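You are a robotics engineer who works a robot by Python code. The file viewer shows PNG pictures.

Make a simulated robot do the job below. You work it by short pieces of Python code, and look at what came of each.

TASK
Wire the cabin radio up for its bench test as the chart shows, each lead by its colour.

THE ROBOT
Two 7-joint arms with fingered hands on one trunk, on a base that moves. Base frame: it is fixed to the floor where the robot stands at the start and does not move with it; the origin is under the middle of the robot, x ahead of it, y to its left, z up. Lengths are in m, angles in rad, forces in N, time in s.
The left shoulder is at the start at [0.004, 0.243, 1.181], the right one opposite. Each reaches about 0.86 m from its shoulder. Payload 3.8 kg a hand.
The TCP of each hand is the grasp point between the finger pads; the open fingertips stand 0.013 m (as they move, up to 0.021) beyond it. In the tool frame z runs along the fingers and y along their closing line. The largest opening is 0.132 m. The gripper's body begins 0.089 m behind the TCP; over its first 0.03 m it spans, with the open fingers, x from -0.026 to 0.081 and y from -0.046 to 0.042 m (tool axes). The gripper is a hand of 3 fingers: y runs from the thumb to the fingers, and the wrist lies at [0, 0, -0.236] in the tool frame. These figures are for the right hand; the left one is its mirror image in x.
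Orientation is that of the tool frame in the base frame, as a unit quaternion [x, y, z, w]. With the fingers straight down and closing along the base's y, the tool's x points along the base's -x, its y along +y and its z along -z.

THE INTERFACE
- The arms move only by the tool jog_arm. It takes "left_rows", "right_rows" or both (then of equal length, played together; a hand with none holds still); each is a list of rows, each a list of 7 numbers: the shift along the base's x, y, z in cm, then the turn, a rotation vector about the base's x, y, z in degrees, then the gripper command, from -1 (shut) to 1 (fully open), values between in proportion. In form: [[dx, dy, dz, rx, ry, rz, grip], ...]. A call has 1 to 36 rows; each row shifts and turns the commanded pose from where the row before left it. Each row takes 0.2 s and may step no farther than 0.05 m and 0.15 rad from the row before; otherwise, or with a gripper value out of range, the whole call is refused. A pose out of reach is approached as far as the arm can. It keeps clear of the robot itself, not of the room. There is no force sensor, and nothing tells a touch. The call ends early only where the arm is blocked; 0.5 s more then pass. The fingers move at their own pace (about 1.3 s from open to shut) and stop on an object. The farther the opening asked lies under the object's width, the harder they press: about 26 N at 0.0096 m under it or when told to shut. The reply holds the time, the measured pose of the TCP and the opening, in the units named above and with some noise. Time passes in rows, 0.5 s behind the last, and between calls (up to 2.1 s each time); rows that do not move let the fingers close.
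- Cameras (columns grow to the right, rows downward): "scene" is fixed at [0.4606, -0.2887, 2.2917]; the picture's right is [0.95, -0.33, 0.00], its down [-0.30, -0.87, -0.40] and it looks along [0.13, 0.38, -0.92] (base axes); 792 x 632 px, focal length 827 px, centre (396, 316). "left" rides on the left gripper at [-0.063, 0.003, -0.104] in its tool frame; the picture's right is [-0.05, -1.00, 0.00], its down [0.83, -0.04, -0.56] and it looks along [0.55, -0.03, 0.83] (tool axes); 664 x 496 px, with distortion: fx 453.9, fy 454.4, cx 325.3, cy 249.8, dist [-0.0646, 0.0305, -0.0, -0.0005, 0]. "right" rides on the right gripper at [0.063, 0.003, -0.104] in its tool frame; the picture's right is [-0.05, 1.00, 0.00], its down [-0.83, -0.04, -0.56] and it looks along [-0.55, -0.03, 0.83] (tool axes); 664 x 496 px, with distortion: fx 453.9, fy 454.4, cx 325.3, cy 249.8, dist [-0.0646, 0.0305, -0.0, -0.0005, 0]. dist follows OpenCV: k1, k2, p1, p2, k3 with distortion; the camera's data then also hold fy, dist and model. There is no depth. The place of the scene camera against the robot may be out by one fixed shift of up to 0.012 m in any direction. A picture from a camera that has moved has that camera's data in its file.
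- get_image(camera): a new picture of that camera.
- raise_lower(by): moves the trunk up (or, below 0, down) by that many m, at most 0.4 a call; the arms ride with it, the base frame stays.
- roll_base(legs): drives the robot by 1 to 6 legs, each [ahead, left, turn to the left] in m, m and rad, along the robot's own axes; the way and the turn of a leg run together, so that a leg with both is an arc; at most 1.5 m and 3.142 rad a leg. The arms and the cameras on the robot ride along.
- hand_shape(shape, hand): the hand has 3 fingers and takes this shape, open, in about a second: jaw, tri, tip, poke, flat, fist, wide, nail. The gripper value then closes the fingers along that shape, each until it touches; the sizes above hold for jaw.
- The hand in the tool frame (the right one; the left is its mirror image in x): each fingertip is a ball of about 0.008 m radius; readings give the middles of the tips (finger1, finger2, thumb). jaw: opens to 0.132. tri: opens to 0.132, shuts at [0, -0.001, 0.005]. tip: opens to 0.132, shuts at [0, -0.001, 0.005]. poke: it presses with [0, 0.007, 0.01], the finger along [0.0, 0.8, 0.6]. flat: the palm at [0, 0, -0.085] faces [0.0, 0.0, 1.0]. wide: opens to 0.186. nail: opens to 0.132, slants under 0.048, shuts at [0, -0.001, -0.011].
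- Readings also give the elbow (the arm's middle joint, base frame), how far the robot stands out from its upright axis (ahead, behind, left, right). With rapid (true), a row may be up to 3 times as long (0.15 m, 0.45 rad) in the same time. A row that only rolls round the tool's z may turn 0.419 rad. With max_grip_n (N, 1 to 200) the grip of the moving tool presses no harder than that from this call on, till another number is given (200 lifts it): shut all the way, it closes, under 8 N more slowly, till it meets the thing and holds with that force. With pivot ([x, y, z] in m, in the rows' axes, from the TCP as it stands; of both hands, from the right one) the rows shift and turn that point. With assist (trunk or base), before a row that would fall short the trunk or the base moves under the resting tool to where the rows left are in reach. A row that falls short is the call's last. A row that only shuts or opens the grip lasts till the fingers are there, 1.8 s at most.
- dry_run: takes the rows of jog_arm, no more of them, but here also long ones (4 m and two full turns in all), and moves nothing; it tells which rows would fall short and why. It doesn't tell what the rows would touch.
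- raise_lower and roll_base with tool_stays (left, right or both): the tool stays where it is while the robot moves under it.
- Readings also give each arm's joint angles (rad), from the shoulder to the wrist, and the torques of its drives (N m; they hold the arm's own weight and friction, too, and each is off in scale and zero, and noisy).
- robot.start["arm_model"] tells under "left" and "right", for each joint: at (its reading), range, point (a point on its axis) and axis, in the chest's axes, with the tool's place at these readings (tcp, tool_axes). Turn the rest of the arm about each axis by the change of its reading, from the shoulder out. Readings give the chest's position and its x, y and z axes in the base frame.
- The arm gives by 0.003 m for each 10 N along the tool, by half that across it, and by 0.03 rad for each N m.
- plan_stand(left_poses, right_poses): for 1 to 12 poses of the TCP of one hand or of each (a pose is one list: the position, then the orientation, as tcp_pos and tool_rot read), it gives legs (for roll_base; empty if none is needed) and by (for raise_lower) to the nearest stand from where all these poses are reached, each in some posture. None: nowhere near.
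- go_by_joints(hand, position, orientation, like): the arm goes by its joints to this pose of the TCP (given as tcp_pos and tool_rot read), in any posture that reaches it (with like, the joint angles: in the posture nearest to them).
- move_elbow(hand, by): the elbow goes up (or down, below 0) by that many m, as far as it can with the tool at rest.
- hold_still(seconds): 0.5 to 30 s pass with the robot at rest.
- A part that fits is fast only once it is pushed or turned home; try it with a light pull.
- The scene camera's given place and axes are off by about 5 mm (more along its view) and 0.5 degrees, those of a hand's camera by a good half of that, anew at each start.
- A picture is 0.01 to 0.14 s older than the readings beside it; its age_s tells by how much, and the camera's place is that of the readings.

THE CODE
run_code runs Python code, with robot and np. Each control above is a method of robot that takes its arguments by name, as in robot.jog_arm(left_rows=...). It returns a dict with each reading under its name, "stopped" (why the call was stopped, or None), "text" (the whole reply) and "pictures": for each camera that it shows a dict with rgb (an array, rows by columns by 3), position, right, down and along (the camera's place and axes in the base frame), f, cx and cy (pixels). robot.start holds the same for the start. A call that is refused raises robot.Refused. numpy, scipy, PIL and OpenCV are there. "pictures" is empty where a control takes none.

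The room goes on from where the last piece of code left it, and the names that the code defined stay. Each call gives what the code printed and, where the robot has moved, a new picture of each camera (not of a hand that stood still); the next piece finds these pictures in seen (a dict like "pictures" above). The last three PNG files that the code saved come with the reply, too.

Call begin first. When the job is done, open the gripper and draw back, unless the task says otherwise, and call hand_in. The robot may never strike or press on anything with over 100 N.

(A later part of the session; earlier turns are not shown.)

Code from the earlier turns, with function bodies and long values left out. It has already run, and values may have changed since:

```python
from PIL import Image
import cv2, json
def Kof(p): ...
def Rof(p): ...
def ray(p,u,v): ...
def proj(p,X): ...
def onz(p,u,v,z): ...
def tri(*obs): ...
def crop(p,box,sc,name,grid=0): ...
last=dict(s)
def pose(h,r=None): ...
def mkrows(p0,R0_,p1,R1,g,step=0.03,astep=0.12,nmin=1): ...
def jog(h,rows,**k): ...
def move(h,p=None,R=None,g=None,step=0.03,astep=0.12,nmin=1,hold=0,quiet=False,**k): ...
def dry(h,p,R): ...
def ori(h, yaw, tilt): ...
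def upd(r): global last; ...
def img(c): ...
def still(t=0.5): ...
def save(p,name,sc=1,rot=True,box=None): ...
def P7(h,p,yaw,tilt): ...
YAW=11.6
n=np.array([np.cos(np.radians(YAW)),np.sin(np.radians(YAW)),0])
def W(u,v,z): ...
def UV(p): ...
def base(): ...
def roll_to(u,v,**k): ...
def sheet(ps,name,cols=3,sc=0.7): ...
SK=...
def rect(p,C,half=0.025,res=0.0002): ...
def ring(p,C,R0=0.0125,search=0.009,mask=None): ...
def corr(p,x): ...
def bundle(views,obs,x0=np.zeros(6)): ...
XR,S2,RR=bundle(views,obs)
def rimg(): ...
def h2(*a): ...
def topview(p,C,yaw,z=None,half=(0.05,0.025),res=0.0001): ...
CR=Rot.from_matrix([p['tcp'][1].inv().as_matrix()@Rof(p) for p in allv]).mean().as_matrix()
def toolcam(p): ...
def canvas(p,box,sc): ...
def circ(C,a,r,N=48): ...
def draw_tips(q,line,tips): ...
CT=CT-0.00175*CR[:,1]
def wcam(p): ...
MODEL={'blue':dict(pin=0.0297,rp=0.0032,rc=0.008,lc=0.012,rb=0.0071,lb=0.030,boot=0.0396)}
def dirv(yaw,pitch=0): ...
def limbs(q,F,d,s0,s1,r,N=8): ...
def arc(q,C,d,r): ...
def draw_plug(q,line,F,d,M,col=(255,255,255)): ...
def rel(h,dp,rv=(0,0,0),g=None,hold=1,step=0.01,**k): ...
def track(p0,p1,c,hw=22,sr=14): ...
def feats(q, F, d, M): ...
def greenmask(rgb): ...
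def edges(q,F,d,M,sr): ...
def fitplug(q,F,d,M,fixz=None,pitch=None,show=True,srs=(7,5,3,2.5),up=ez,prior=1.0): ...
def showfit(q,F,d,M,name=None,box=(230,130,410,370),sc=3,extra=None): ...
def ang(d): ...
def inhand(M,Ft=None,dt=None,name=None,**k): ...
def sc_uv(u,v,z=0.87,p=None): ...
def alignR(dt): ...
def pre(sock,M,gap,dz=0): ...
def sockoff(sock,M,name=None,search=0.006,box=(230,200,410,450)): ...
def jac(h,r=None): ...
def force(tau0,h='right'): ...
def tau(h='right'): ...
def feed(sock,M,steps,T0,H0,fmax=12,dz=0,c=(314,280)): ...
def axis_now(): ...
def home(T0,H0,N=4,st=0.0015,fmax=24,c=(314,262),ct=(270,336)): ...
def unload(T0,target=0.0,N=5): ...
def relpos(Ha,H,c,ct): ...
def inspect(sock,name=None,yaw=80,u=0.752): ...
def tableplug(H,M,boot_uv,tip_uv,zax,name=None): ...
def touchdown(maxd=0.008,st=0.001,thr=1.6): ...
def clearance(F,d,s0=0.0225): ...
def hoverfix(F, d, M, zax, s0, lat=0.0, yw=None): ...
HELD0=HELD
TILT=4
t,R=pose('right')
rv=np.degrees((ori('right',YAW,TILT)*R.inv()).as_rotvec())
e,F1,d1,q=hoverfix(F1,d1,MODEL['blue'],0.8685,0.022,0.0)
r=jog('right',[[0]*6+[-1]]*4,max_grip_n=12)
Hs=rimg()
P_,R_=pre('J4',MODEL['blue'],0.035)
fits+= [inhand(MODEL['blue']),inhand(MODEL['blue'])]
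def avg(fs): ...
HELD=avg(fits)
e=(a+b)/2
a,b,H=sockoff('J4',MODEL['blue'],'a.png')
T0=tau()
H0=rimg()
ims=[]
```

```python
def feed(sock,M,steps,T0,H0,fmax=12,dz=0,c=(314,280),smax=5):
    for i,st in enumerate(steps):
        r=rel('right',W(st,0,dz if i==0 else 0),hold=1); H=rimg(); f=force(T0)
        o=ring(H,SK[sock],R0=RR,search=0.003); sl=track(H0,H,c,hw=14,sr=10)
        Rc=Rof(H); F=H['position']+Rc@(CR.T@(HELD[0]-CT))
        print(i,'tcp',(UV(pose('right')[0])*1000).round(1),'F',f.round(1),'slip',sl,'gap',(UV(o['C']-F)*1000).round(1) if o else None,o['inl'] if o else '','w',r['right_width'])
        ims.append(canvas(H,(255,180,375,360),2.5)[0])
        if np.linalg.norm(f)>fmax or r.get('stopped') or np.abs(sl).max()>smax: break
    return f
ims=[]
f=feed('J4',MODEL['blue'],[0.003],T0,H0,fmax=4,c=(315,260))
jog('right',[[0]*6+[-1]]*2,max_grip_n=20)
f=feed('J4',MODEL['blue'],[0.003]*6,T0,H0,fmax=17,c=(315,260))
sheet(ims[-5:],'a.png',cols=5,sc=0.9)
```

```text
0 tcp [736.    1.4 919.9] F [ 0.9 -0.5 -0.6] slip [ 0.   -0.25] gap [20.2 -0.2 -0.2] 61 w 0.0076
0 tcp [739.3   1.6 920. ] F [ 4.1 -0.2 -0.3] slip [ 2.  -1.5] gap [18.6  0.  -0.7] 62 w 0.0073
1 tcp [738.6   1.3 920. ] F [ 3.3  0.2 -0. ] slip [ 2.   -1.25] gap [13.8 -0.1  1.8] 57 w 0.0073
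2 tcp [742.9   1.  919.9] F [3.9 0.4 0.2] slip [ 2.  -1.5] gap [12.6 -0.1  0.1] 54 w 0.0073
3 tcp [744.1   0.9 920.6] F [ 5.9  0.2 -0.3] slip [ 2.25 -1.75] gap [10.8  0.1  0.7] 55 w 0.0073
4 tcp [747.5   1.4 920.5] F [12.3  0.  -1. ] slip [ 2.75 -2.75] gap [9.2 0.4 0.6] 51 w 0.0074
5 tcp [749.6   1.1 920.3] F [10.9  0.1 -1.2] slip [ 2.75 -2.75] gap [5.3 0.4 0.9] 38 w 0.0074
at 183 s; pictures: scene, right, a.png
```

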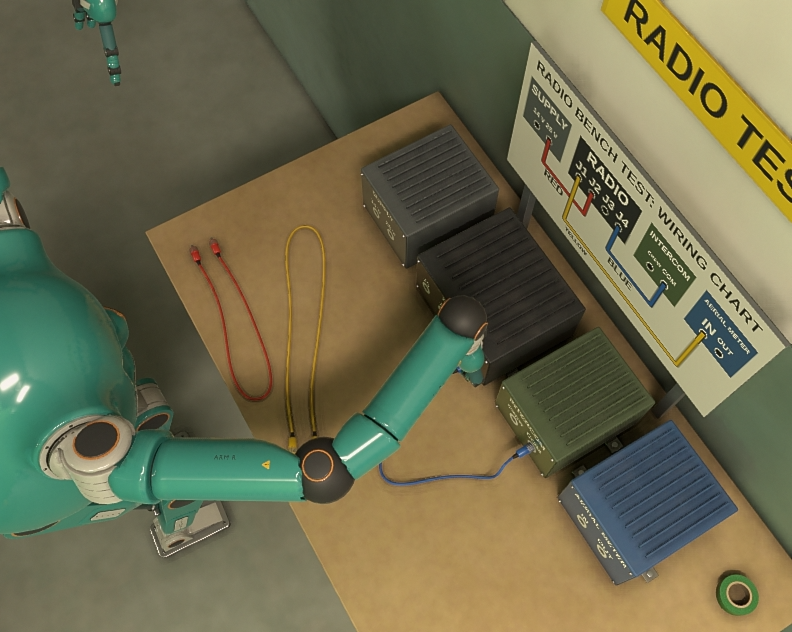

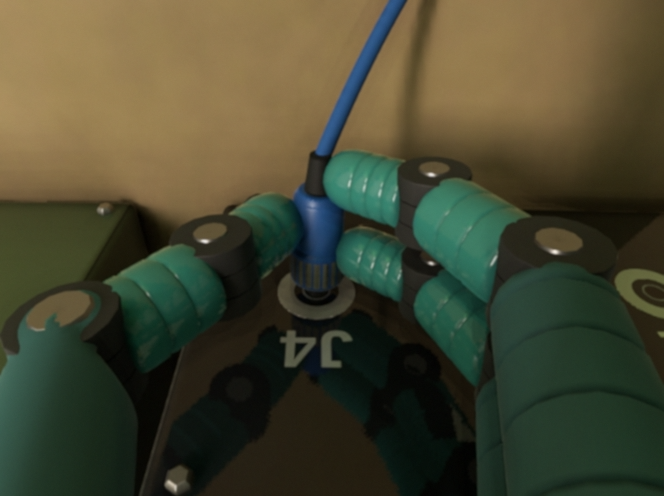

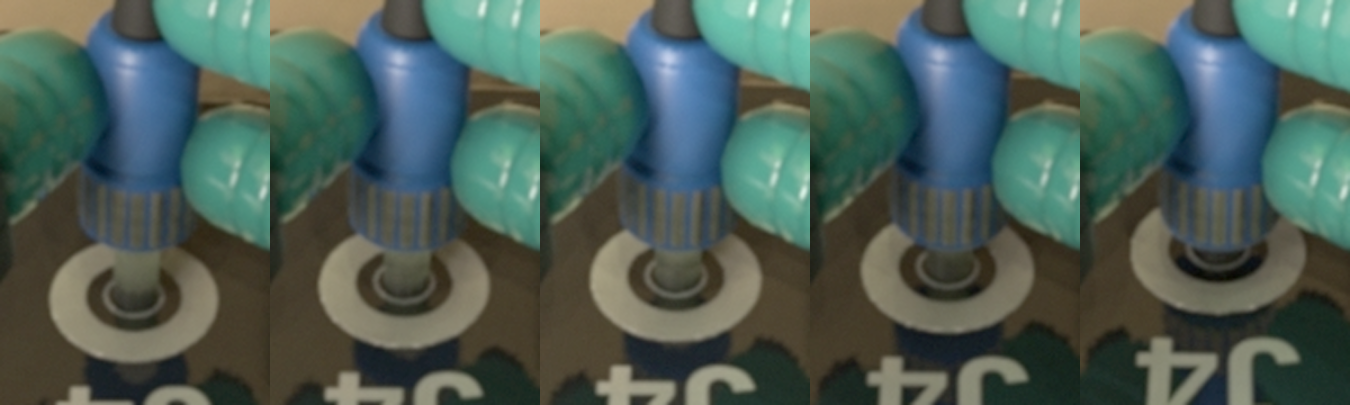

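```python
ims=[]
f=feed('J4',MODEL['blue'],[0.0025]*2,T0,H0,fmax=17,c=(315,260),smax=6)
H=home(T0,H0,N=7,c=(315,260),ct=(313,340),fmax=22)
Image.fromarray(canvas(H,(240,170,400,370),4)[0]).save('a.png')
```

```text
0 tcp [751.1  -0.4 920. ] F [10.3 -0.7 -0.6] slip [ 3.25 -2.75] gap [3.  0.6 1.1] 34 w 0.0074
1 tcp [754.6   0.4 920.9] F [10.1 -0.9 -0.3] slip [ 3.5  -2.75] gap None  w 0.0074
0 tcp [756.3   0.5 920.2] F [10.3  0.  -0.5] slip [ 3.25 -2.75] panel [-1. -4.] w 0.0074
1 tcp [756.8   0.5 920.1] F [13.3  0.1 -0.8] slip [ 3.25 -3.25] panel [-1.   -4.75] w 0.0074
2 tcp [757.9   1.  920.1] F [16.2 -0.6 -1.4] slip [ 3.5 -3.5] panel [-0.5 -5.5] w 0.0076
3 tcp [758.2   0.9 920.2] F [20.3 -0.8 -1. ] slip [ 3.5 -4. ] panel [-0.5 -6. ] w 0.0076
4 tcp [758.4   0.9 920.4] F [23.2 -0.4  0.2] slip [ 3.5 -5. ] panel [-0.5 -7.5] w 0.0076
at 187 s; pictures: scene, right, a.png
```

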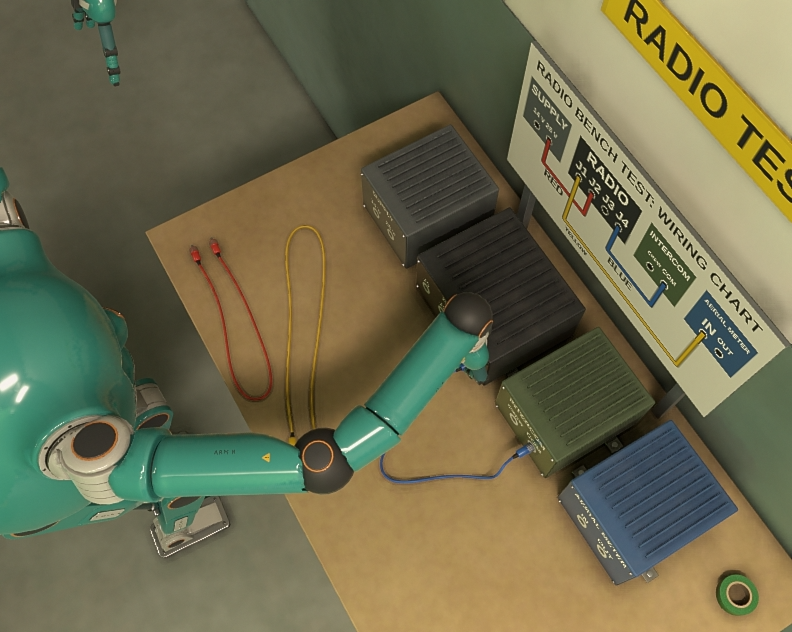

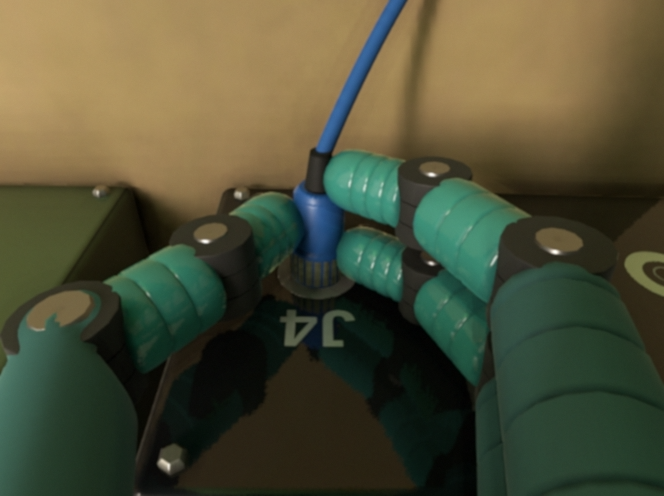

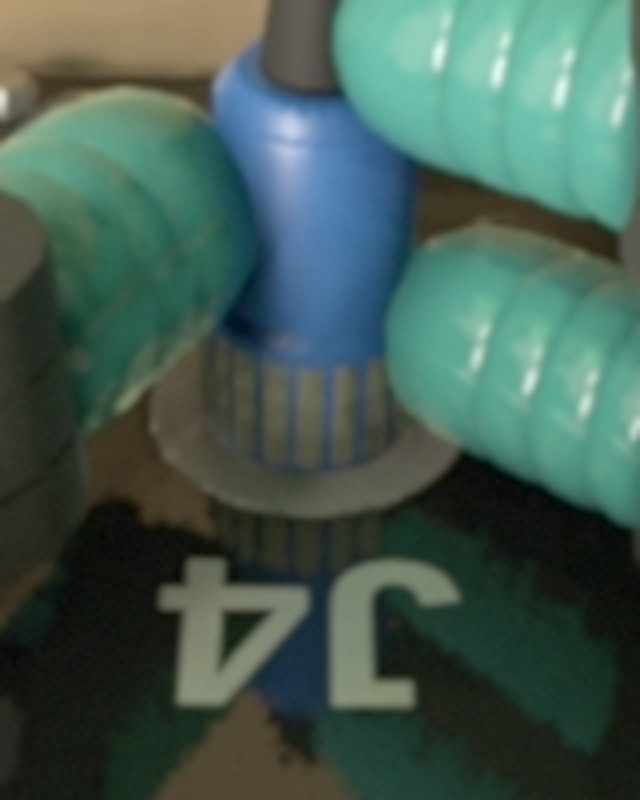

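```python
def finish(T0,c,ct,g=-0.58,pull=-4,push=17):
    Ha=rimg()
    print('unloaded',unload(T0).round(1),relpos(Ha,rimg(),c,ct))
    print('pull',unload(T0,pull).round(1),relpos(Ha,rimg(),c,ct))
    print('push',unload(T0,push).round(1),relpos(Ha,rimg(),c,ct))
    print('unloaded',unload(T0,2).round(1),relpos(Ha,rimg(),c,ct))
    r=jog('right',[[0]*6+[g]]*2); print(r['right_width'])
    rel('right',W(-0.004,0,0))
    rel('right',W(-0.008,0,0.035))
finish(T0,(318,255),(313,330))
jog('right',[[0]*6+[-0.2]])
im=inspect('J4','a.png')
```

```text
unloaded [-0.3  0.5 -2.2] [0.25 0.75]
pull [-3.6 -0.4 -1.9] [1.   0.75]
push [17.5 -0.4 -2.9] [-0.5  0.5]
unloaded [ 2.8 -0.3 -2.4] [-0.25  0.25]
0.0276
at 201 s; pictures: scene, right, a.png
```

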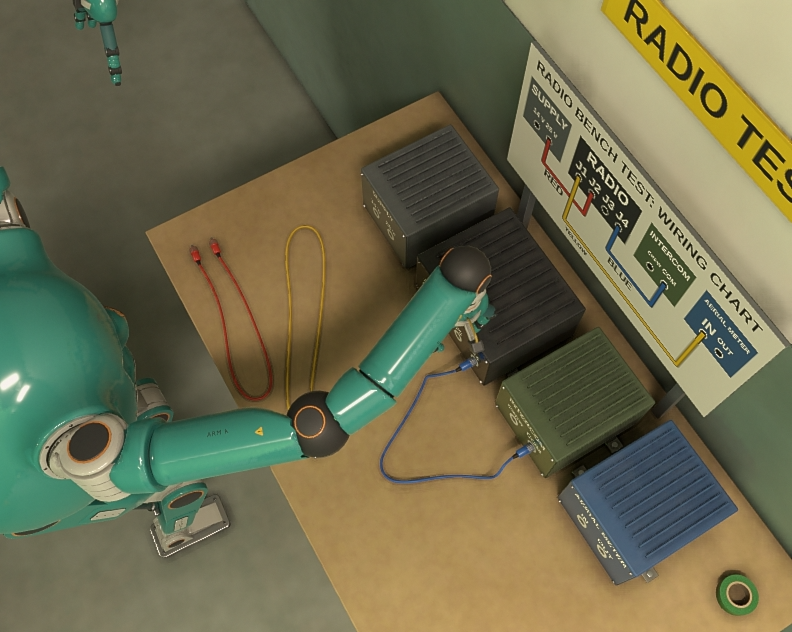

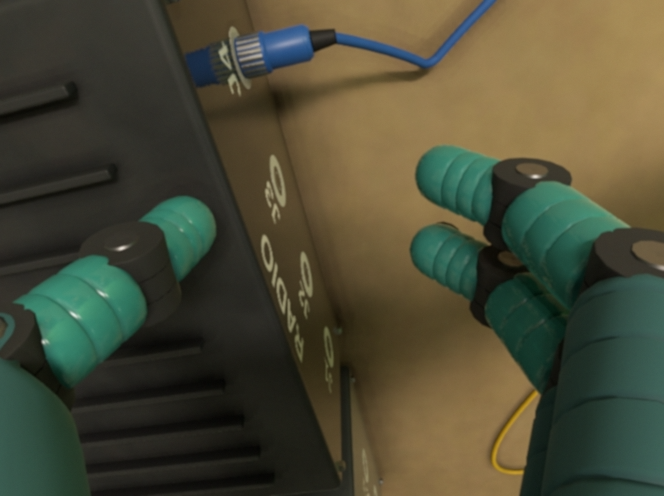

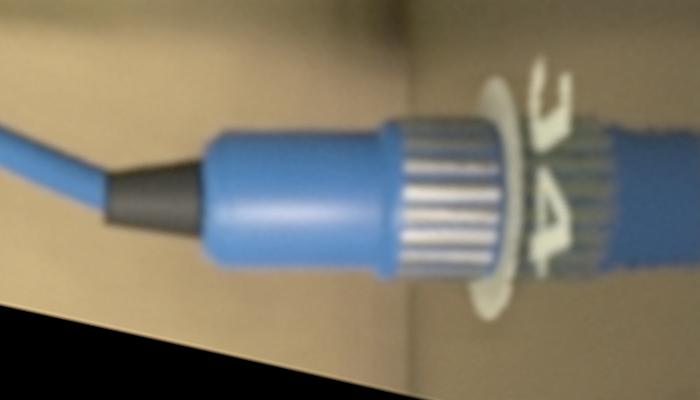

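```python
move('right',W(0.58,0.03,1.01),ori('right',YAW-10,0),quiet=True)
p=W(0.475,0.02,0.96);R=ori('right',YAW-26,-10)
print(dry('right',p,R))
move('right',p,R,hold=3,g=0.0); Y1=rimg()
p=W(0.46,0.015,0.95);R=ori('right',YAW-116,4)
dd=dry('right',p,R); print(dd)
if dd.startswith('every'):
    move('right',p,R,hold=3); Y2=rimg()
print(last['right_joint angles'],last['right_elbow'])
save(Y1,'a.png',1)
```

```text
every row is in reach
right fingertips at the last pose, as now bent (base frame): [[0.458, 0.151, 0.956], [0.48, 0.145, 0.952], [0.452, 0.08, 0.955]]
right at [0.4617 0.1152 0.9589] err mm [ 0.4233  0.0965 -1.1   ] rot err [0.03 0.05 0.22] w 0.0653 t 206.1
every row is in reach
right fingertips at the last pose, as now bent (base frame): [[0.49, 0.109, 0.944], [0.484, 0.085, 0.946], [0.407, 0.117, 0.946]]
right at [0.4479 0.1073 0.9505] err mm [0.3116 0.1105 0.5   ] rot err [-0.18 -0.07  0.09] w 0.0653 t 209.6
[1.941, 1.787, -1.215, 2.3, 1.904, -1.637, 1.422] [0.3104, -0.1416, 1.1774]
at 210 s; pictures: scene, right, a.png
```

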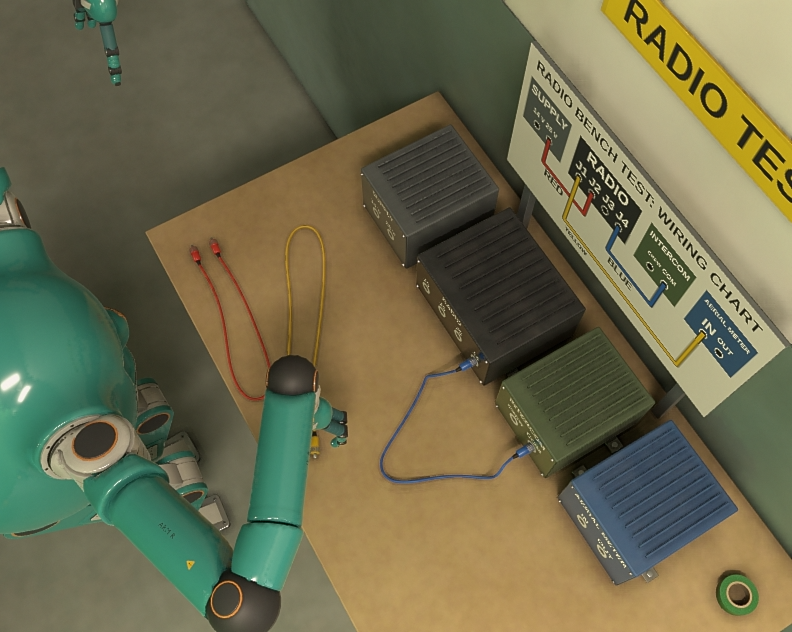

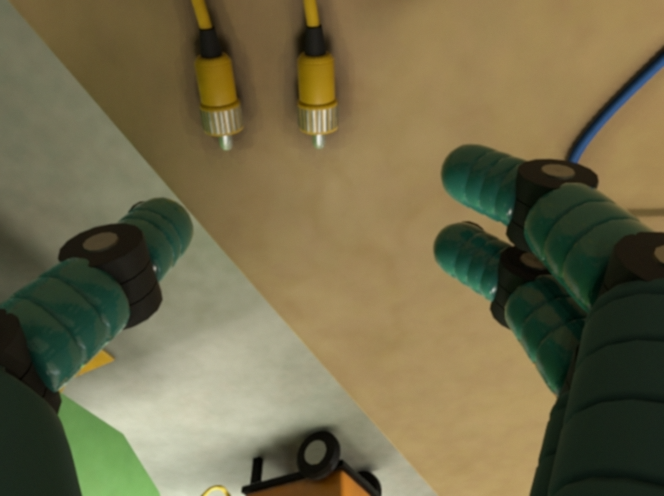

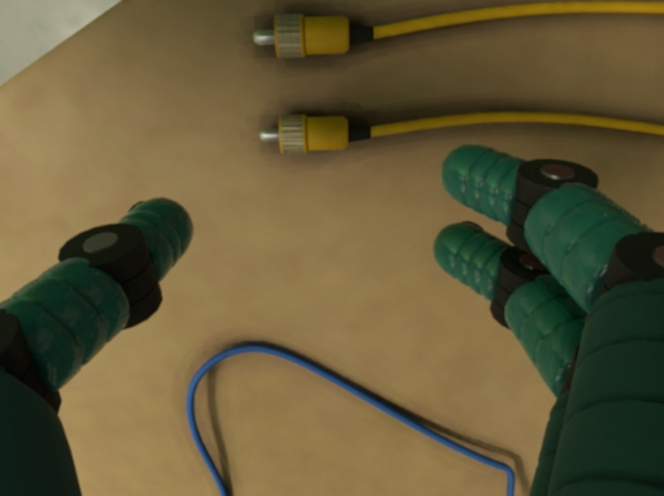

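```python
print('cart',UV(onz(Y2,317,455,0.05)))
b,e=tri((wcam(Y1),370.5,131.5),(wcam(Y2),313,26)); t_,e2=tri((wcam(Y1),260,135.5),(wcam(Y2),319.5,148))
print(UV(b),e,UV(t_),e2,np.linalg.norm(b-t_))
ZY=0.8695
b=onz(wcam(Y1),370.5,131.5,ZY); t_=onz(wcam(Y1),260,135.5,ZY); d=(t_-b)/np.linalg.norm(t_-b); print(np.linalg.norm(b-t_))
im=topview(wcam(Y1),b+0.0396*d,ang(d)[0],half=(0.045,0.015),res=0.00005); im=np.clip((im/255.)**0.7*290,0,255).astype(np.uint8)
for k in range(-45,45,5): cv2.line(im,(900+k*20,0),(900+k*20,25 if k else 60),(255,255,255),1)
for k in range(-15,15,5): cv2.line(im,(0,300+k*20),(25,300+k*20),(255,255,255),1)
Image.fromarray(im[:,:1300]).save('a.png')
```

```text
cart [-0.4327 -1.5729  0.05  ]
[0.4752 0.0446 0.8708] [0.0005 0.0005] [0.454  0.0017 0.8704] [0.0005 0.0005] 0.04778264157425764
0.04800175615845951
at 210 s; pictures: a.png
```

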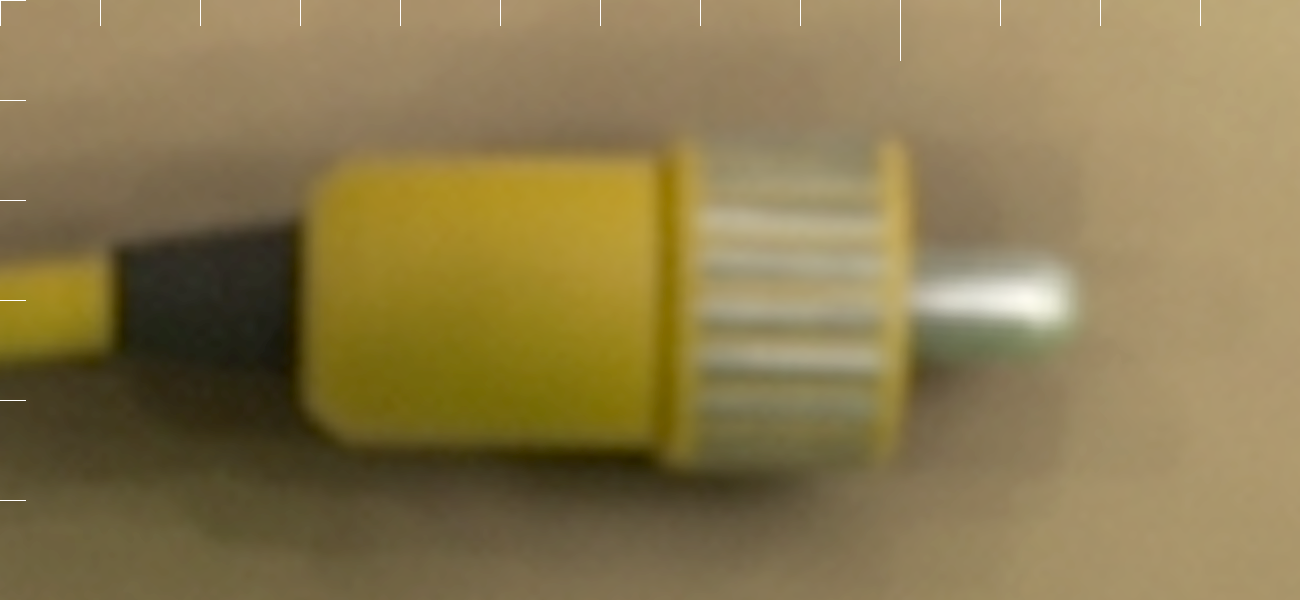

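```python
MODEL['yellow']=dict(MODEL['blue'],pin=0.0089,rp=0.0028,rc=0.008,rb=0.00715)
_feats=feats
def feats(q,F,d,M):
    P_,T_,K_=_feats(q,F,d,M)
    if M['pin']<0.012:
        v=q['position']-F; v=v-(v@d)*d; v/=np.linalg.norm(v); l=np.cross(d,v)
        c=F+(M['pin']-M['rp'])*d; w=c-q['position']; w/=np.linalg.norm(w); f=d-(d@w)*w; f/=np.linalg.norm(f)
        A=np.radians(np.linspace(-50,50,7))[:,None]
        P_=np.vstack([P_,c+M['rp']*(f*np.cos(A)+l*np.sin(A))]);T_=np.vstack([T_,-f*np.sin(A)+l*np.cos(A)]);K_=np.r_[K_,[20]*7]
    return P_,T_,K_
M=MODEL['yellow']; ZA=0.869
F,d=tableplug(Y2,M,(313,26),(319.5,148),ZA)
def descend(F,d,M,s0=0.0225,dyaw=0,g=-0.62,name='a.png'):
    yw=ang(d)[0]+dyaw; G=F-s0*d; G[2]=0.8765; R=ori('right',yw,TILT)
    dd=dry('right',G,R)
    if not dd.startswith('every'): print(dd); return
    move('right',G+[0,0,0.05],R,g=g,hold=1,quiet=True)
    move('right',G+[0,0,0.022],R,hold=2,step=0.012)
    e,F1,d1,q=hoverfix(F,d,M,ZA,s0)
    rel('right',[e[0],e[1],0.878-pose('right')[0][2]],step=0.008)
    touchdown(maxd=0.006,thr=1.0)
    rel('right',[0,0,0.0008])
    e,F1,d1,q=hoverfix(F1,d1,M,ZA,s0)
    showfit(q,F1,d1,M,name)
    return e,F1,d1
e,F1,d1=descend(F,d,M)
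```

```text
fit n 51 rms 0.8 {0: -0.4, 1: 0.0, 10: 0.5, 11: -0.2, 12: 0.3, 20: -0.5}
F [0.4571 0.0098 0.869 ] yaw rel [-116.9041   -0.005 ]
right at [0.4524 0.1251 0.8971] err mm [ 0.6636  1.9013 -1.4   ] rot err [ 0.14 -0.14  0.1 ] w 0.0247 t 211.7
fit n 50 rms 0.76 {0: -0.0, 1: -0.1, 10: -0.3, 11: 0.0, 12: 0.5, 20: -0.4}
shift [ -0.7  -0.8 -28.1] yaw diff 0.3
  down 1 z 0.8773 F [-0.1 -0.  -0. ]
  down 2 z 0.8763 F [0.5 0.  0.1]
  down 3 z 0.8763 F [-0.  -0.1  1.1]
  down 4 z 0.875 F [-0.   0.5 -0.6]
  down 5 z 0.8749 F [ 0.3  0.2 -3.1]
fit n 49 rms 0.82 {0: -0.1, 1: -0.2, 10: -0.5, 11: 0.3, 12: 0.0, 20: 0.0}
shift [-0.7 -0.6 -6. ] yaw diff 0.3
at 216 s; pictures: scene, right, a.png
```

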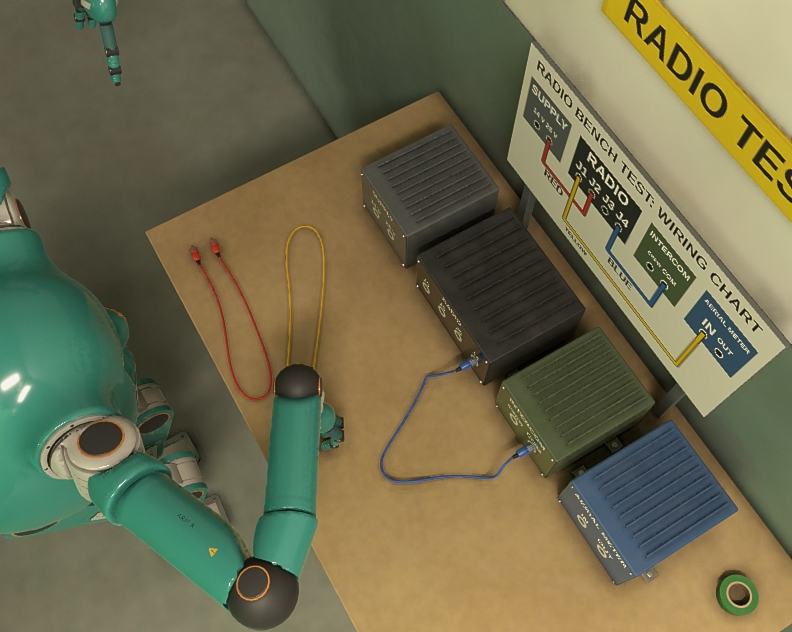

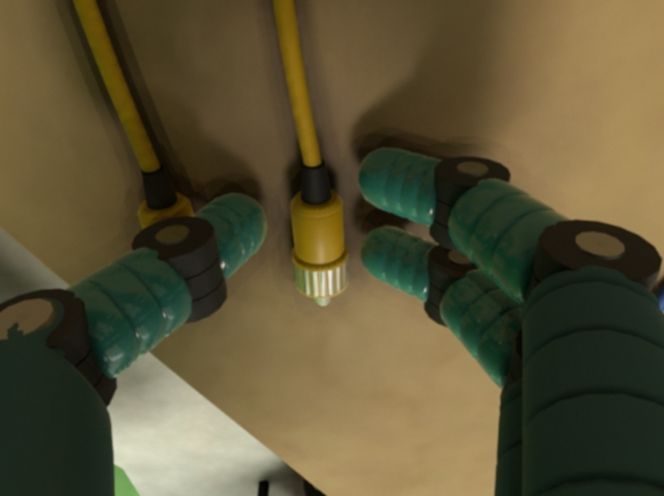

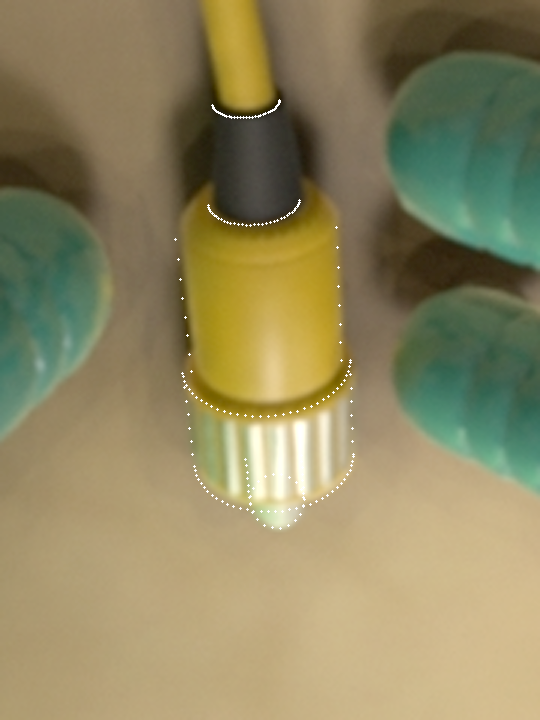

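```python
def grasp(M,e,F1,d1,name='a.png'):
    global HELD,fits,Hs
    rel('right',[e[0],e[1],0.0003])
    t,R=pose('right'); H=rimg(); q=wcam(H); F1,d1=fitplug(q,F1,d1,M,fixz=ZA,pitch=0.0)
    HELD=(R.inv().apply(F1-t),R.inv().apply(d1)); print('before closing',HELD[0]*1000,HELD[1])
    r=jog('right',[[0]*6+[-1]]*4,max_grip_n=12); print(r['right_width'],r['right_fingertips'])
    HELD=inhand(M,srs=(9,7,5,3,2.5)); H1=rimg()
    rel('right',[0,0,0.012],step=0.006); rel('right',[0,0,0.03],hold=2)
    fits=[inhand(M,name=name)]; Hs=rimg(); print('shift on lifting',track(H1,Hs,(315,272),hw=16,sr=10),track(H1,Hs,(312,200),hw=10,sr=10))
    HELD=fits[0]
grasp(M,e,F1,d1)
```

```text
fit n 49 rms 0.89 {0: 0.1, 1: -0.1, 10: -0.3, 11: 0.3, 12: -0.0, 20: -0.2}
before closing [-22.6165   1.062    8.3439] [-0.998   0.0039  0.0623]
0.0092 [[0.0124, 0.0124, 0.0047], [-0.012, 0.0142, 0.0053], [-0.0004, -0.0125, 0.004]]
fit n 35 rms 0.7 {0: 0.3, 1: -0.0, 10: -0.0, 11: 0.0, 12: -0.0, 20: -0.0}
in hand F [-18.9825  -0.698    6.5354] d [-0.9819 -0.0549  0.181 ] world [-119.9617   -6.7703] w 0.0092
fit n 35 rms 0.5 {0: 0.2, 1: -0.4, 10: 0.3, 11: -0.0, 12: -0.3, 20: -0.4}
in hand F [-20.3142  -1.2032   8.2277] d [-0.9865 -0.0581  0.1534] world [-120.1379   -5.1682] w 0.0091
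shift on lifting [ 0.25 -0.25] [ 0.25 -0.25]
at 220 s; pictures: scene, right, a.png
```

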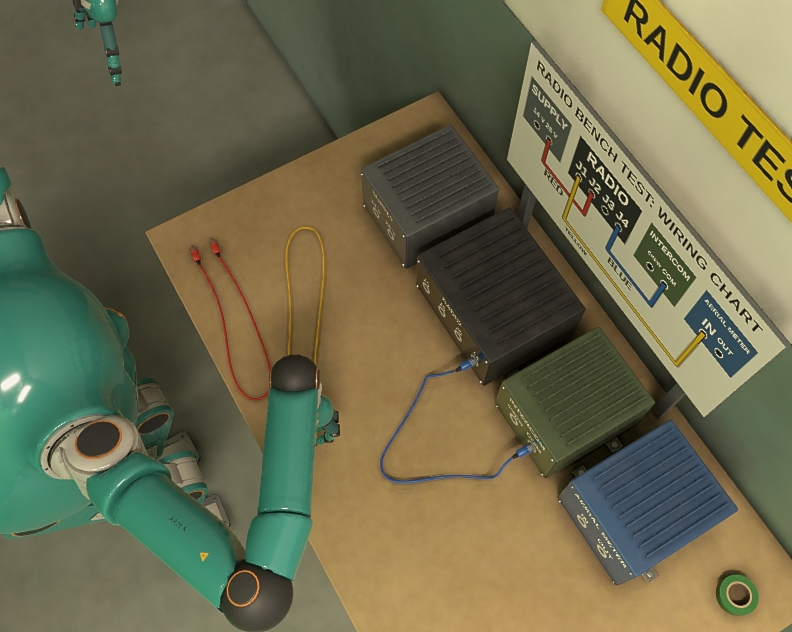

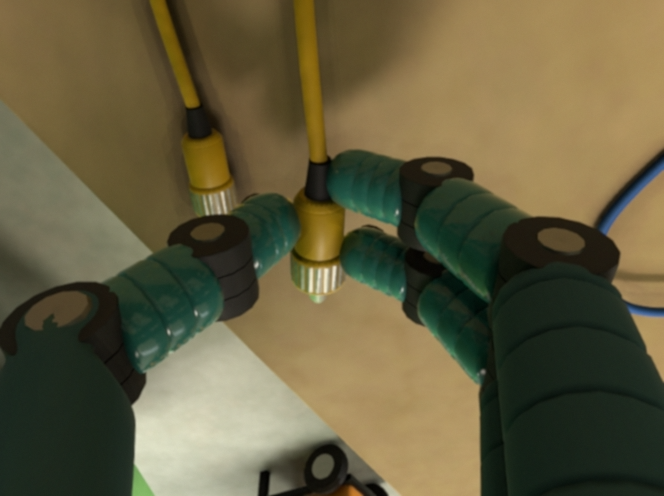

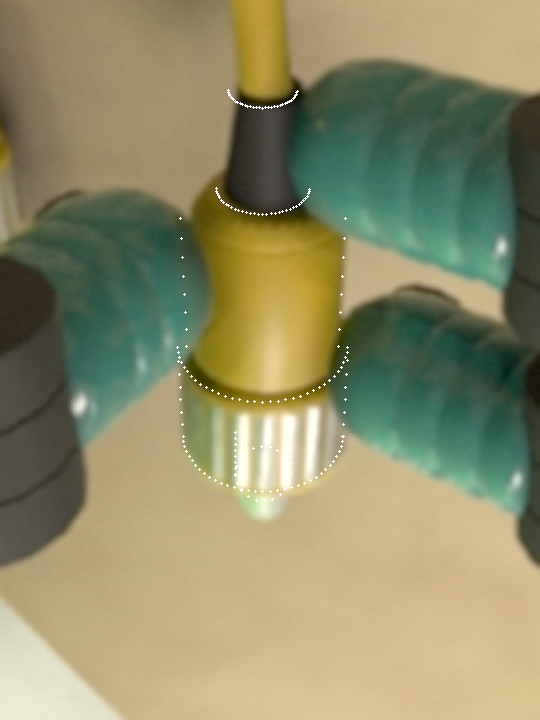

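```python
def refit(M,Fz,dz,name=None,x0=-0.0215,y0=-0.0012):
    d0=np.array([-1,-0.055,dz]); d0/=np.linalg.norm(d0)
    return inhand(M,np.array([x0,y0,Fz]),d0,name=name,fixz=-Fz,pitch=-dz,srs=(4,3,2.5,2))
HELD=refit(M,0.0083,0.065,'a.png')
x=inhand(M,srs=(2.5,2,2))
```

```text
fit n 33 rms 0.45 {0: 0.1, 1: -0.3, 10: -0.5, 11: 0.2, 12: 0.1, 20: -0.3}
in hand F [-22.2765  -1.2209   8.3162] d [-0.9962 -0.0568  0.0653] world [-120.0615   -0.0866] w 0.0091
fit n 37 rms 0.65 {0: -0.3, 1: -0.0, 10: -1.2, 11: 0.5, 12: -0.2, 20: 0.3}
in hand F [-23.4838  -1.4652  10.0637] d [-0.9966 -0.0661  0.0483] world [-120.5947    0.8851] w 0.0091
at 220 s; pictures: a.png
```

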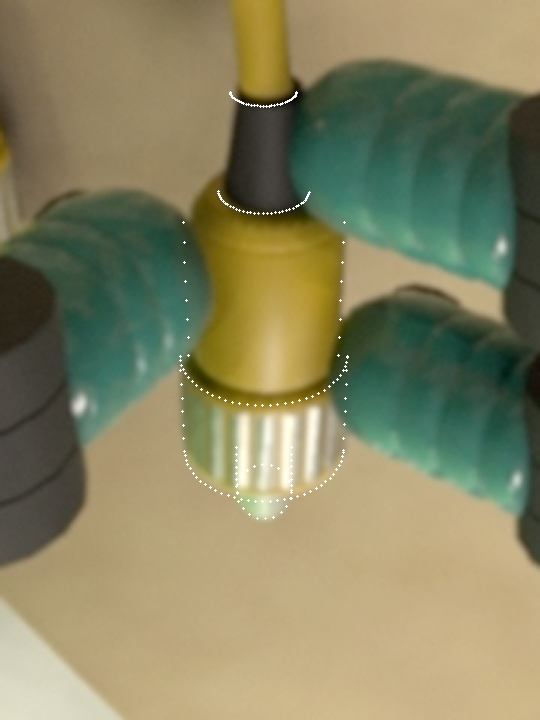

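```python
move('right',W(0.52,0.06,0.97),ori('right',YAW-90,TILT),step=0.02,quiet=True)
move('right',W(0.66,0.15,0.95),ori('right',YAW,TILT),step=0.02,astep=0.1,quiet=True)
P_,R_=pre('J1',M,0.035); print(UV(P_),dry('right',P_+0.05*n,R_))
move('right',P_,R_,step=0.015,hold=2); H=rimg(); print('creep',track(Hs,H,(315,240),hw=12,sr=10),track(Hs,H,(316,200),hw=10,sr=10),last['right_width'])
x=refit(M,0.0083,0.065)
a,b,H=sockoff('J1',M); e=(a+b)/2
rel('right',W(e[0]-0.014,e[1],e[2]),hold=2)
a,b,H=sockoff('J1',M,'a.png',box=(230,140,410,400))
```

```text
[0.7127 0.1667 0.9191] every row is in reach
right fingertips at the last pose, as now bent (base frame): [[0.699, 0.324, 0.914], [0.721, 0.332, 0.916], [0.716, 0.304, 0.916]]
right at [0.6616 0.3054 0.9202] err mm [-3.0101 -1.1915  1.0849] rot err [0.01 0.4  0.55] w 0.0089 t 226.6
creep [-4.5  5. ] [-1.5  -1.75] 0.0089
fit n 39 rms 0.53 {0: 0.3, 1: -0.2, 10: 0.5, 11: -0.3, 12: -0.3, 20: 0.2}
in hand F [-22.182   -1.1278   8.2703] d [-0.9964 -0.0558  0.0644] world [ 0.6079 -0.3367] w 0.0089
ring inl 72 r 12.1 off(plane) [34.8 -0.8 -0. ] off(radius) [37.5 -0.8 -2.1] axis [ 0.5 -0.3] tcp [709.5 166.1 920.2]
ring inl 72 r 12.19 off(plane) [13.3  0.2  1. ] off(radius) [14.8  0.2 -0.4] axis [ 0.5 -0.4] tcp [733.3 164.8 919.5]
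at 228 s; pictures: scene, right, a.png
```

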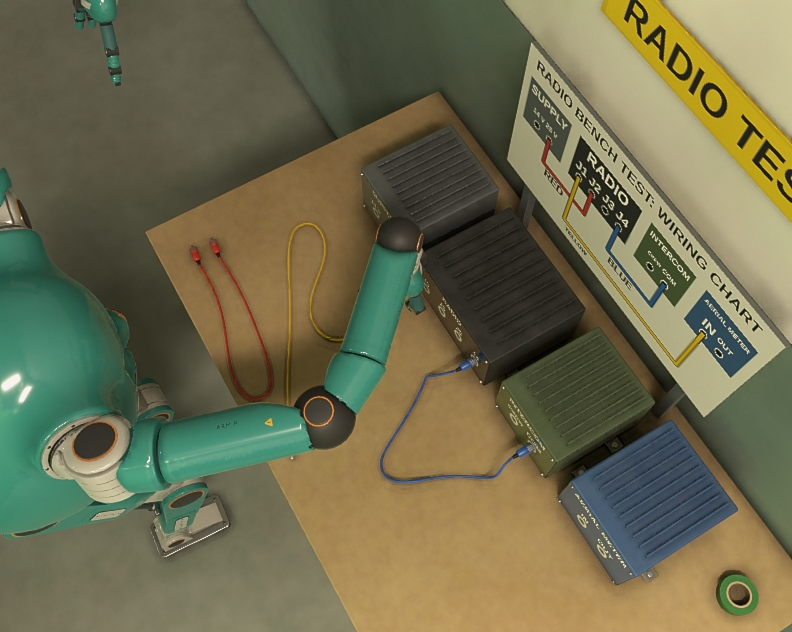

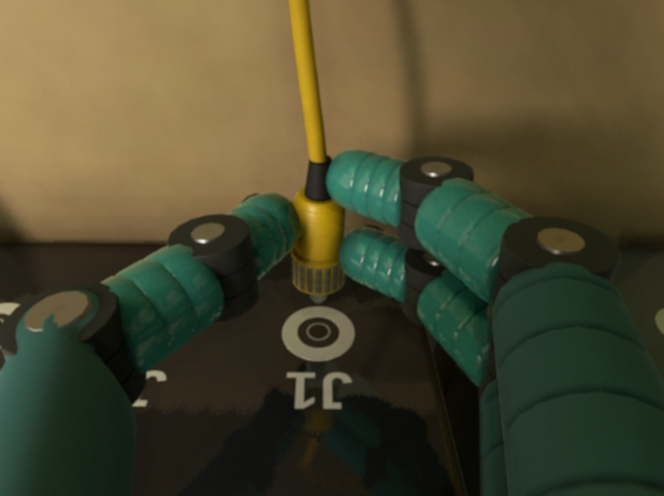

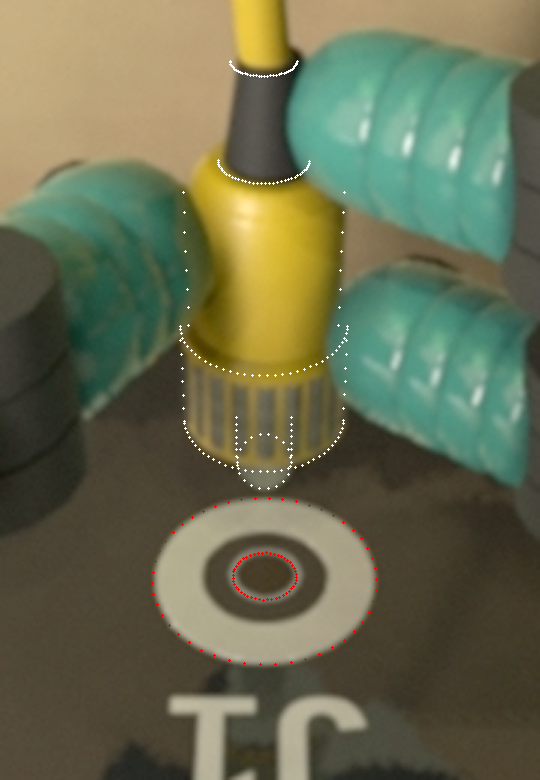

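```python
rel('right',W(0.009,0.0002,0.0003),hold=2,step=0.004)
T0=tau(); H0=rimg(); ims=[]
f=feed('J1',M,[0.002]*4,T0,H0,fmax=4,c=(317,262))
sheet(ims,'a.png',cols=4,sc=1)
```

```text
0 tcp [745.1 165.  919.4] F [-0.4 -0.1  0.4] slip [0. 0.] gap [9.7 0.4 1.9] 57 w 0.0089
1 tcp [747.6 165.2 919.5] F [ 0.7 -0.7 -0.4] slip [ 0.75 -0.25] gap [7.5 0.5 0.8] 53 w 0.0089
2 tcp [748.9 163.9 920.2] F [ 2.4 -0.3 -0.5] slip [ 0.75 -0.75] gap [6.3 0.4 0.8] 47 w 0.0088
3 tcp [749.7 165.8 919.6] F [ 4.1  0.1 -0.8] slip [ 0.75 -1.  ] gap [ 6.7  0.3 -0.7] 46 w 0.0088
at 231 s; pictures: scene, right, a.png
```

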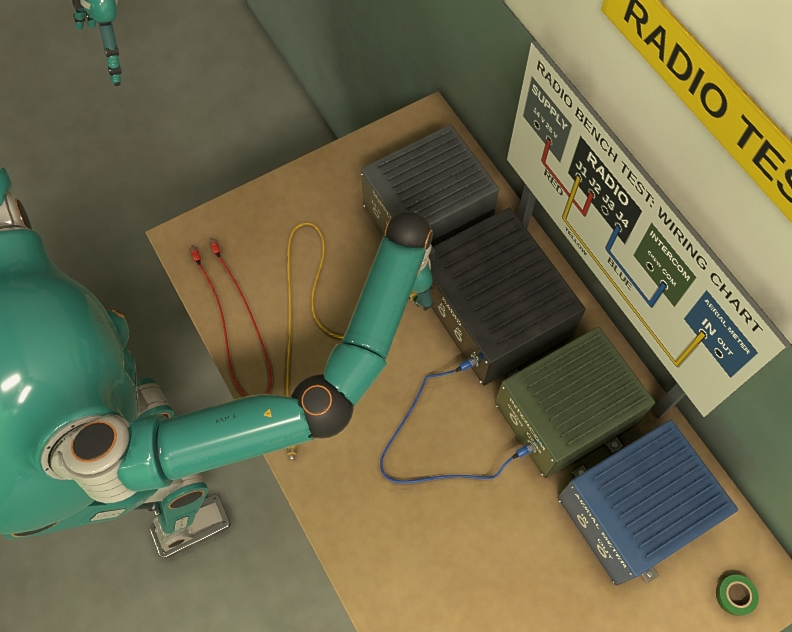

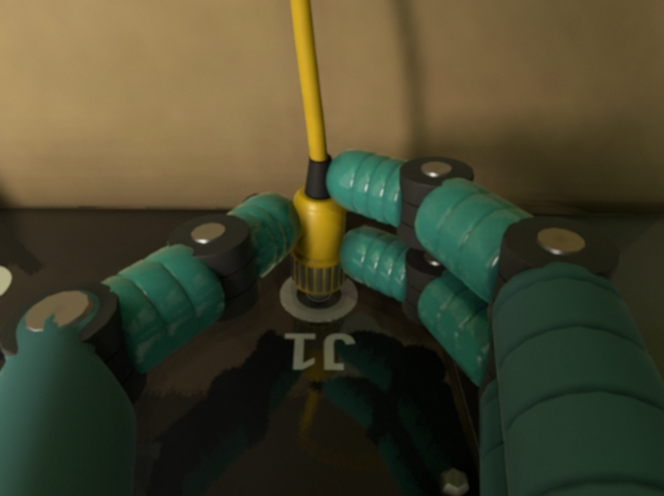

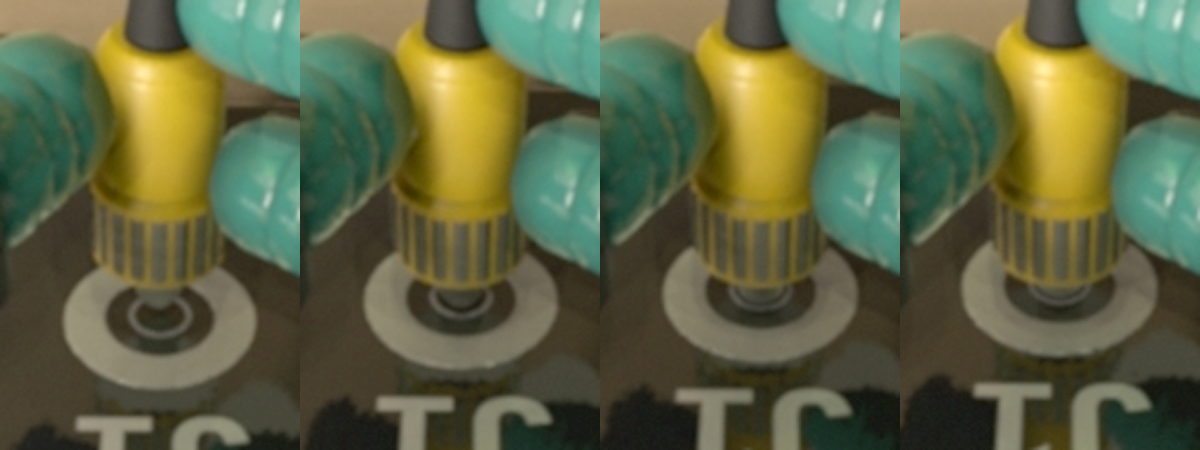

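```python
jog('right',[[0]*6+[-1]]*2,max_grip_n=20); ims=[]
f=feed('J1',M,[0.002]*6,T0,H0,fmax=16,c=(317,262),smax=5)
sheet(ims,'a.png',cols=6,sc=0.8)
```

```text
0 tcp [750.7 165.5 918.7] F [ 6.5  0.7 -0.6] slip [ 0.75 -1.25] gap [ 4.3 -0.1  0.5] 33 w 0.0082
1 tcp [752.  165.1 918.9] F [ 9.6  0.8 -2. ] slip [ 1.   -1.75] gap [ 4.3 -0.1 -0.2] 32 w 0.0082
2 tcp [752.6 165.  919.1] F [11.1  0.2 -1.1] slip [ 1. -2.] gap [ 3.8  0.1 -0.5] 27 w 0.0083
3 tcp [755.3 165.7 919.1] F [10.6 -0.  -0.7] slip [ 1.25 -2.25] gap None  w 0.0083
4 tcp [756.6 163.5 919.8] F [10.8 -0.4 -1.2] slip [ 1.75 -2.25] gap None  w 0.0083
5 tcp [757.  163.5 919.8] F [17.9  0.2 -0.9] slip [ 1.5 -3.5] gap None  w 0.0083
at 235 s; pictures: scene, right, a.png
```

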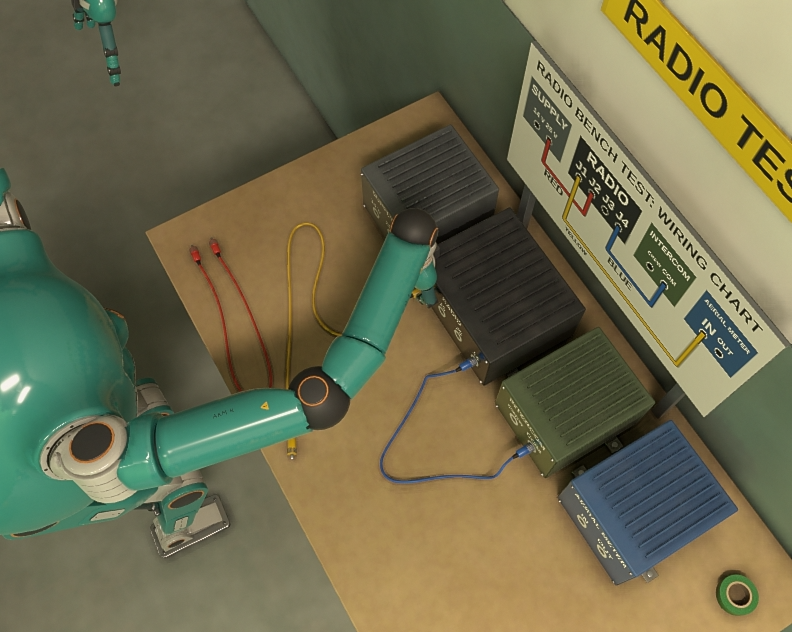

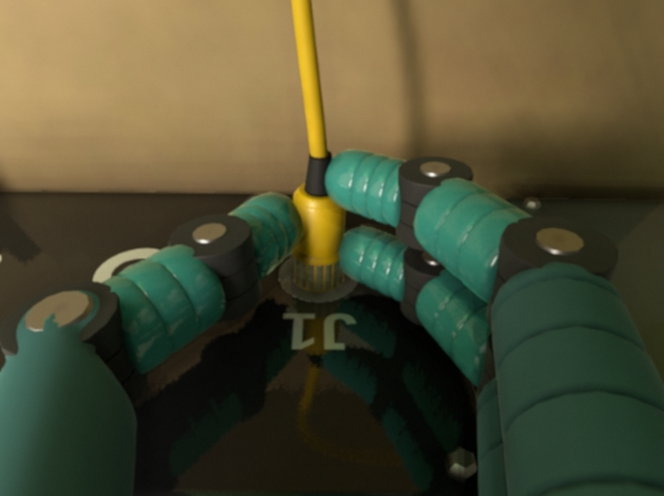

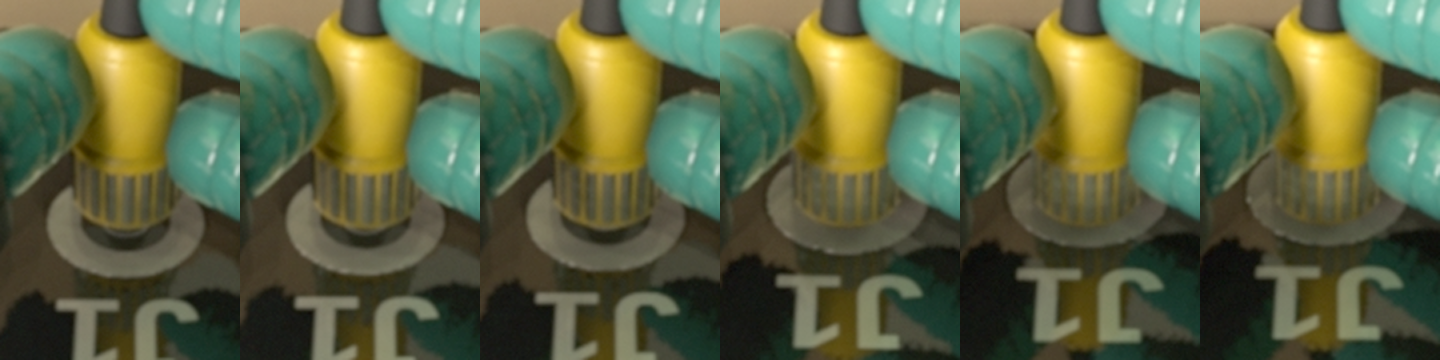

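```python
H=home(T0,H0,N=2,c=(317,262),ct=(318,332),fmax=21)
finish(T0,(318,258),(318,332))
jog('right',[[0]*6+[-0.2]])
im=inspect('J1','a.png',yaw=70,u=0.745)
```

```text
0 tcp [757.2 163.6 919.9] F [20.4 -0.  -0.9] slip [ 1.5  -3.75] panel [-0.25 -0.5 ] w 0.0083
1 tcp [757.2 166.1 920.5] F [24.3  0.5 -0.5] slip [ 1.5 -4.5] panel [-0.25 -1.  ] w 0.0083
unloaded [-0.6 -1.7 -0.9] [0.5 0. ]
pull [-3.7 -1.7 -0.8] [0.75 0.  ]
push [16.1 -0.4 -1.6] [0.5  0.25]
unloaded [ 3.5 -0.2 -1.7] [0.25 0.25]
0.0284
at 247 s; pictures: scene, right, a.png
```

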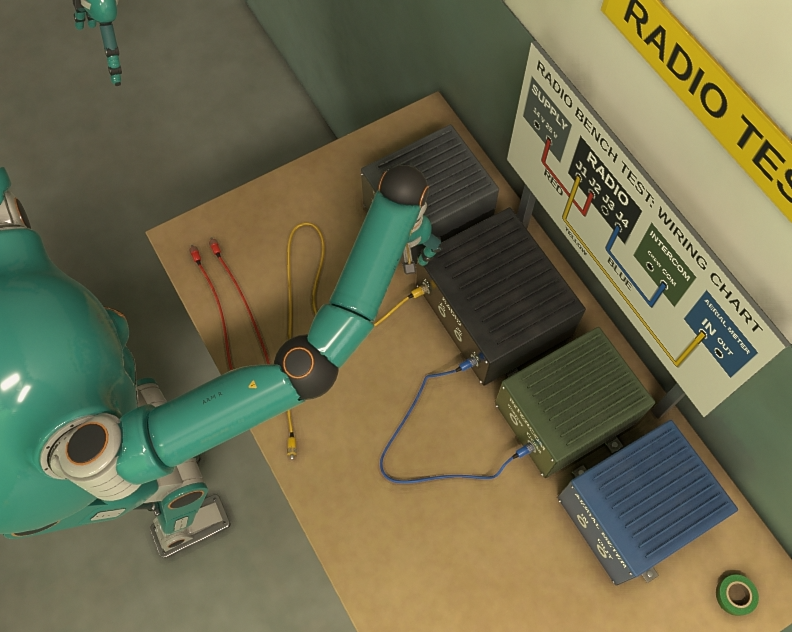

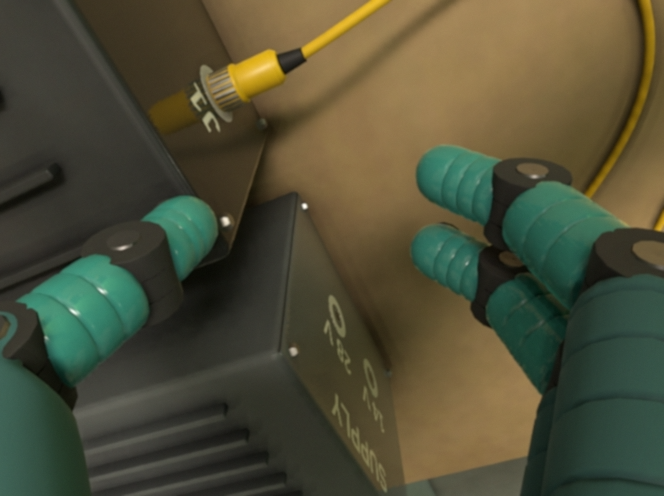

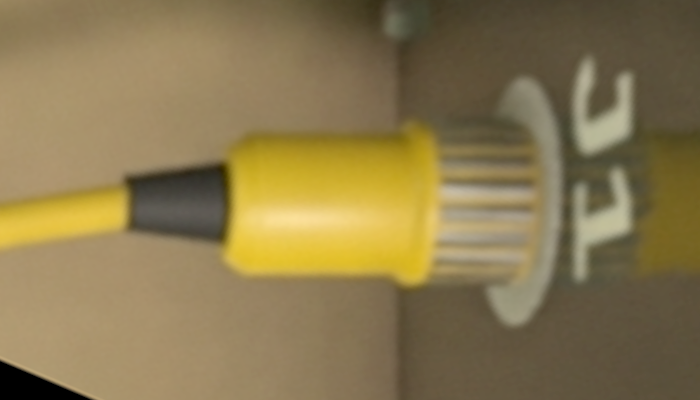

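```python
move('right',W(0.58,0.2,1.03),ori('right',YAW-10,0),quiet=True)
roll_to(0.10,0.05)
p=W(0.43,0.02,0.95);R=ori('right',YAW-116,4)
move('right',W(0.5,-0.03,1.0),ori('right',YAW-60,4),quiet=True)
dd=dry('right',p,R); print(dd)
if dd.startswith('every'):
    move('right',p,R,hold=3); Y3=rimg()
print(last['right_joint angles'],last['right_elbow'])
```

```text
base [0.0866 0.0675 0.193 ] uv [0.0984 0.0487]
every row is in reach
right fingertips at the last pose, as now bent (base frame): [[0.453, 0.11, 0.946], [0.447, 0.086, 0.947], [0.383, 0.115, 0.948]]
right at [0.4159 0.1071 0.9503] err mm [-1.2958  1.045   0.3   ] rot err [0.05 0.39 0.08] w 0.0522 t 258.0
[2.402, 0.846, -1.478, 2.147, 2.012, -1.415, 2.199] [0.5074, -0.1573, 1.2369]
at 258 s; pictures: scene, right, left
```

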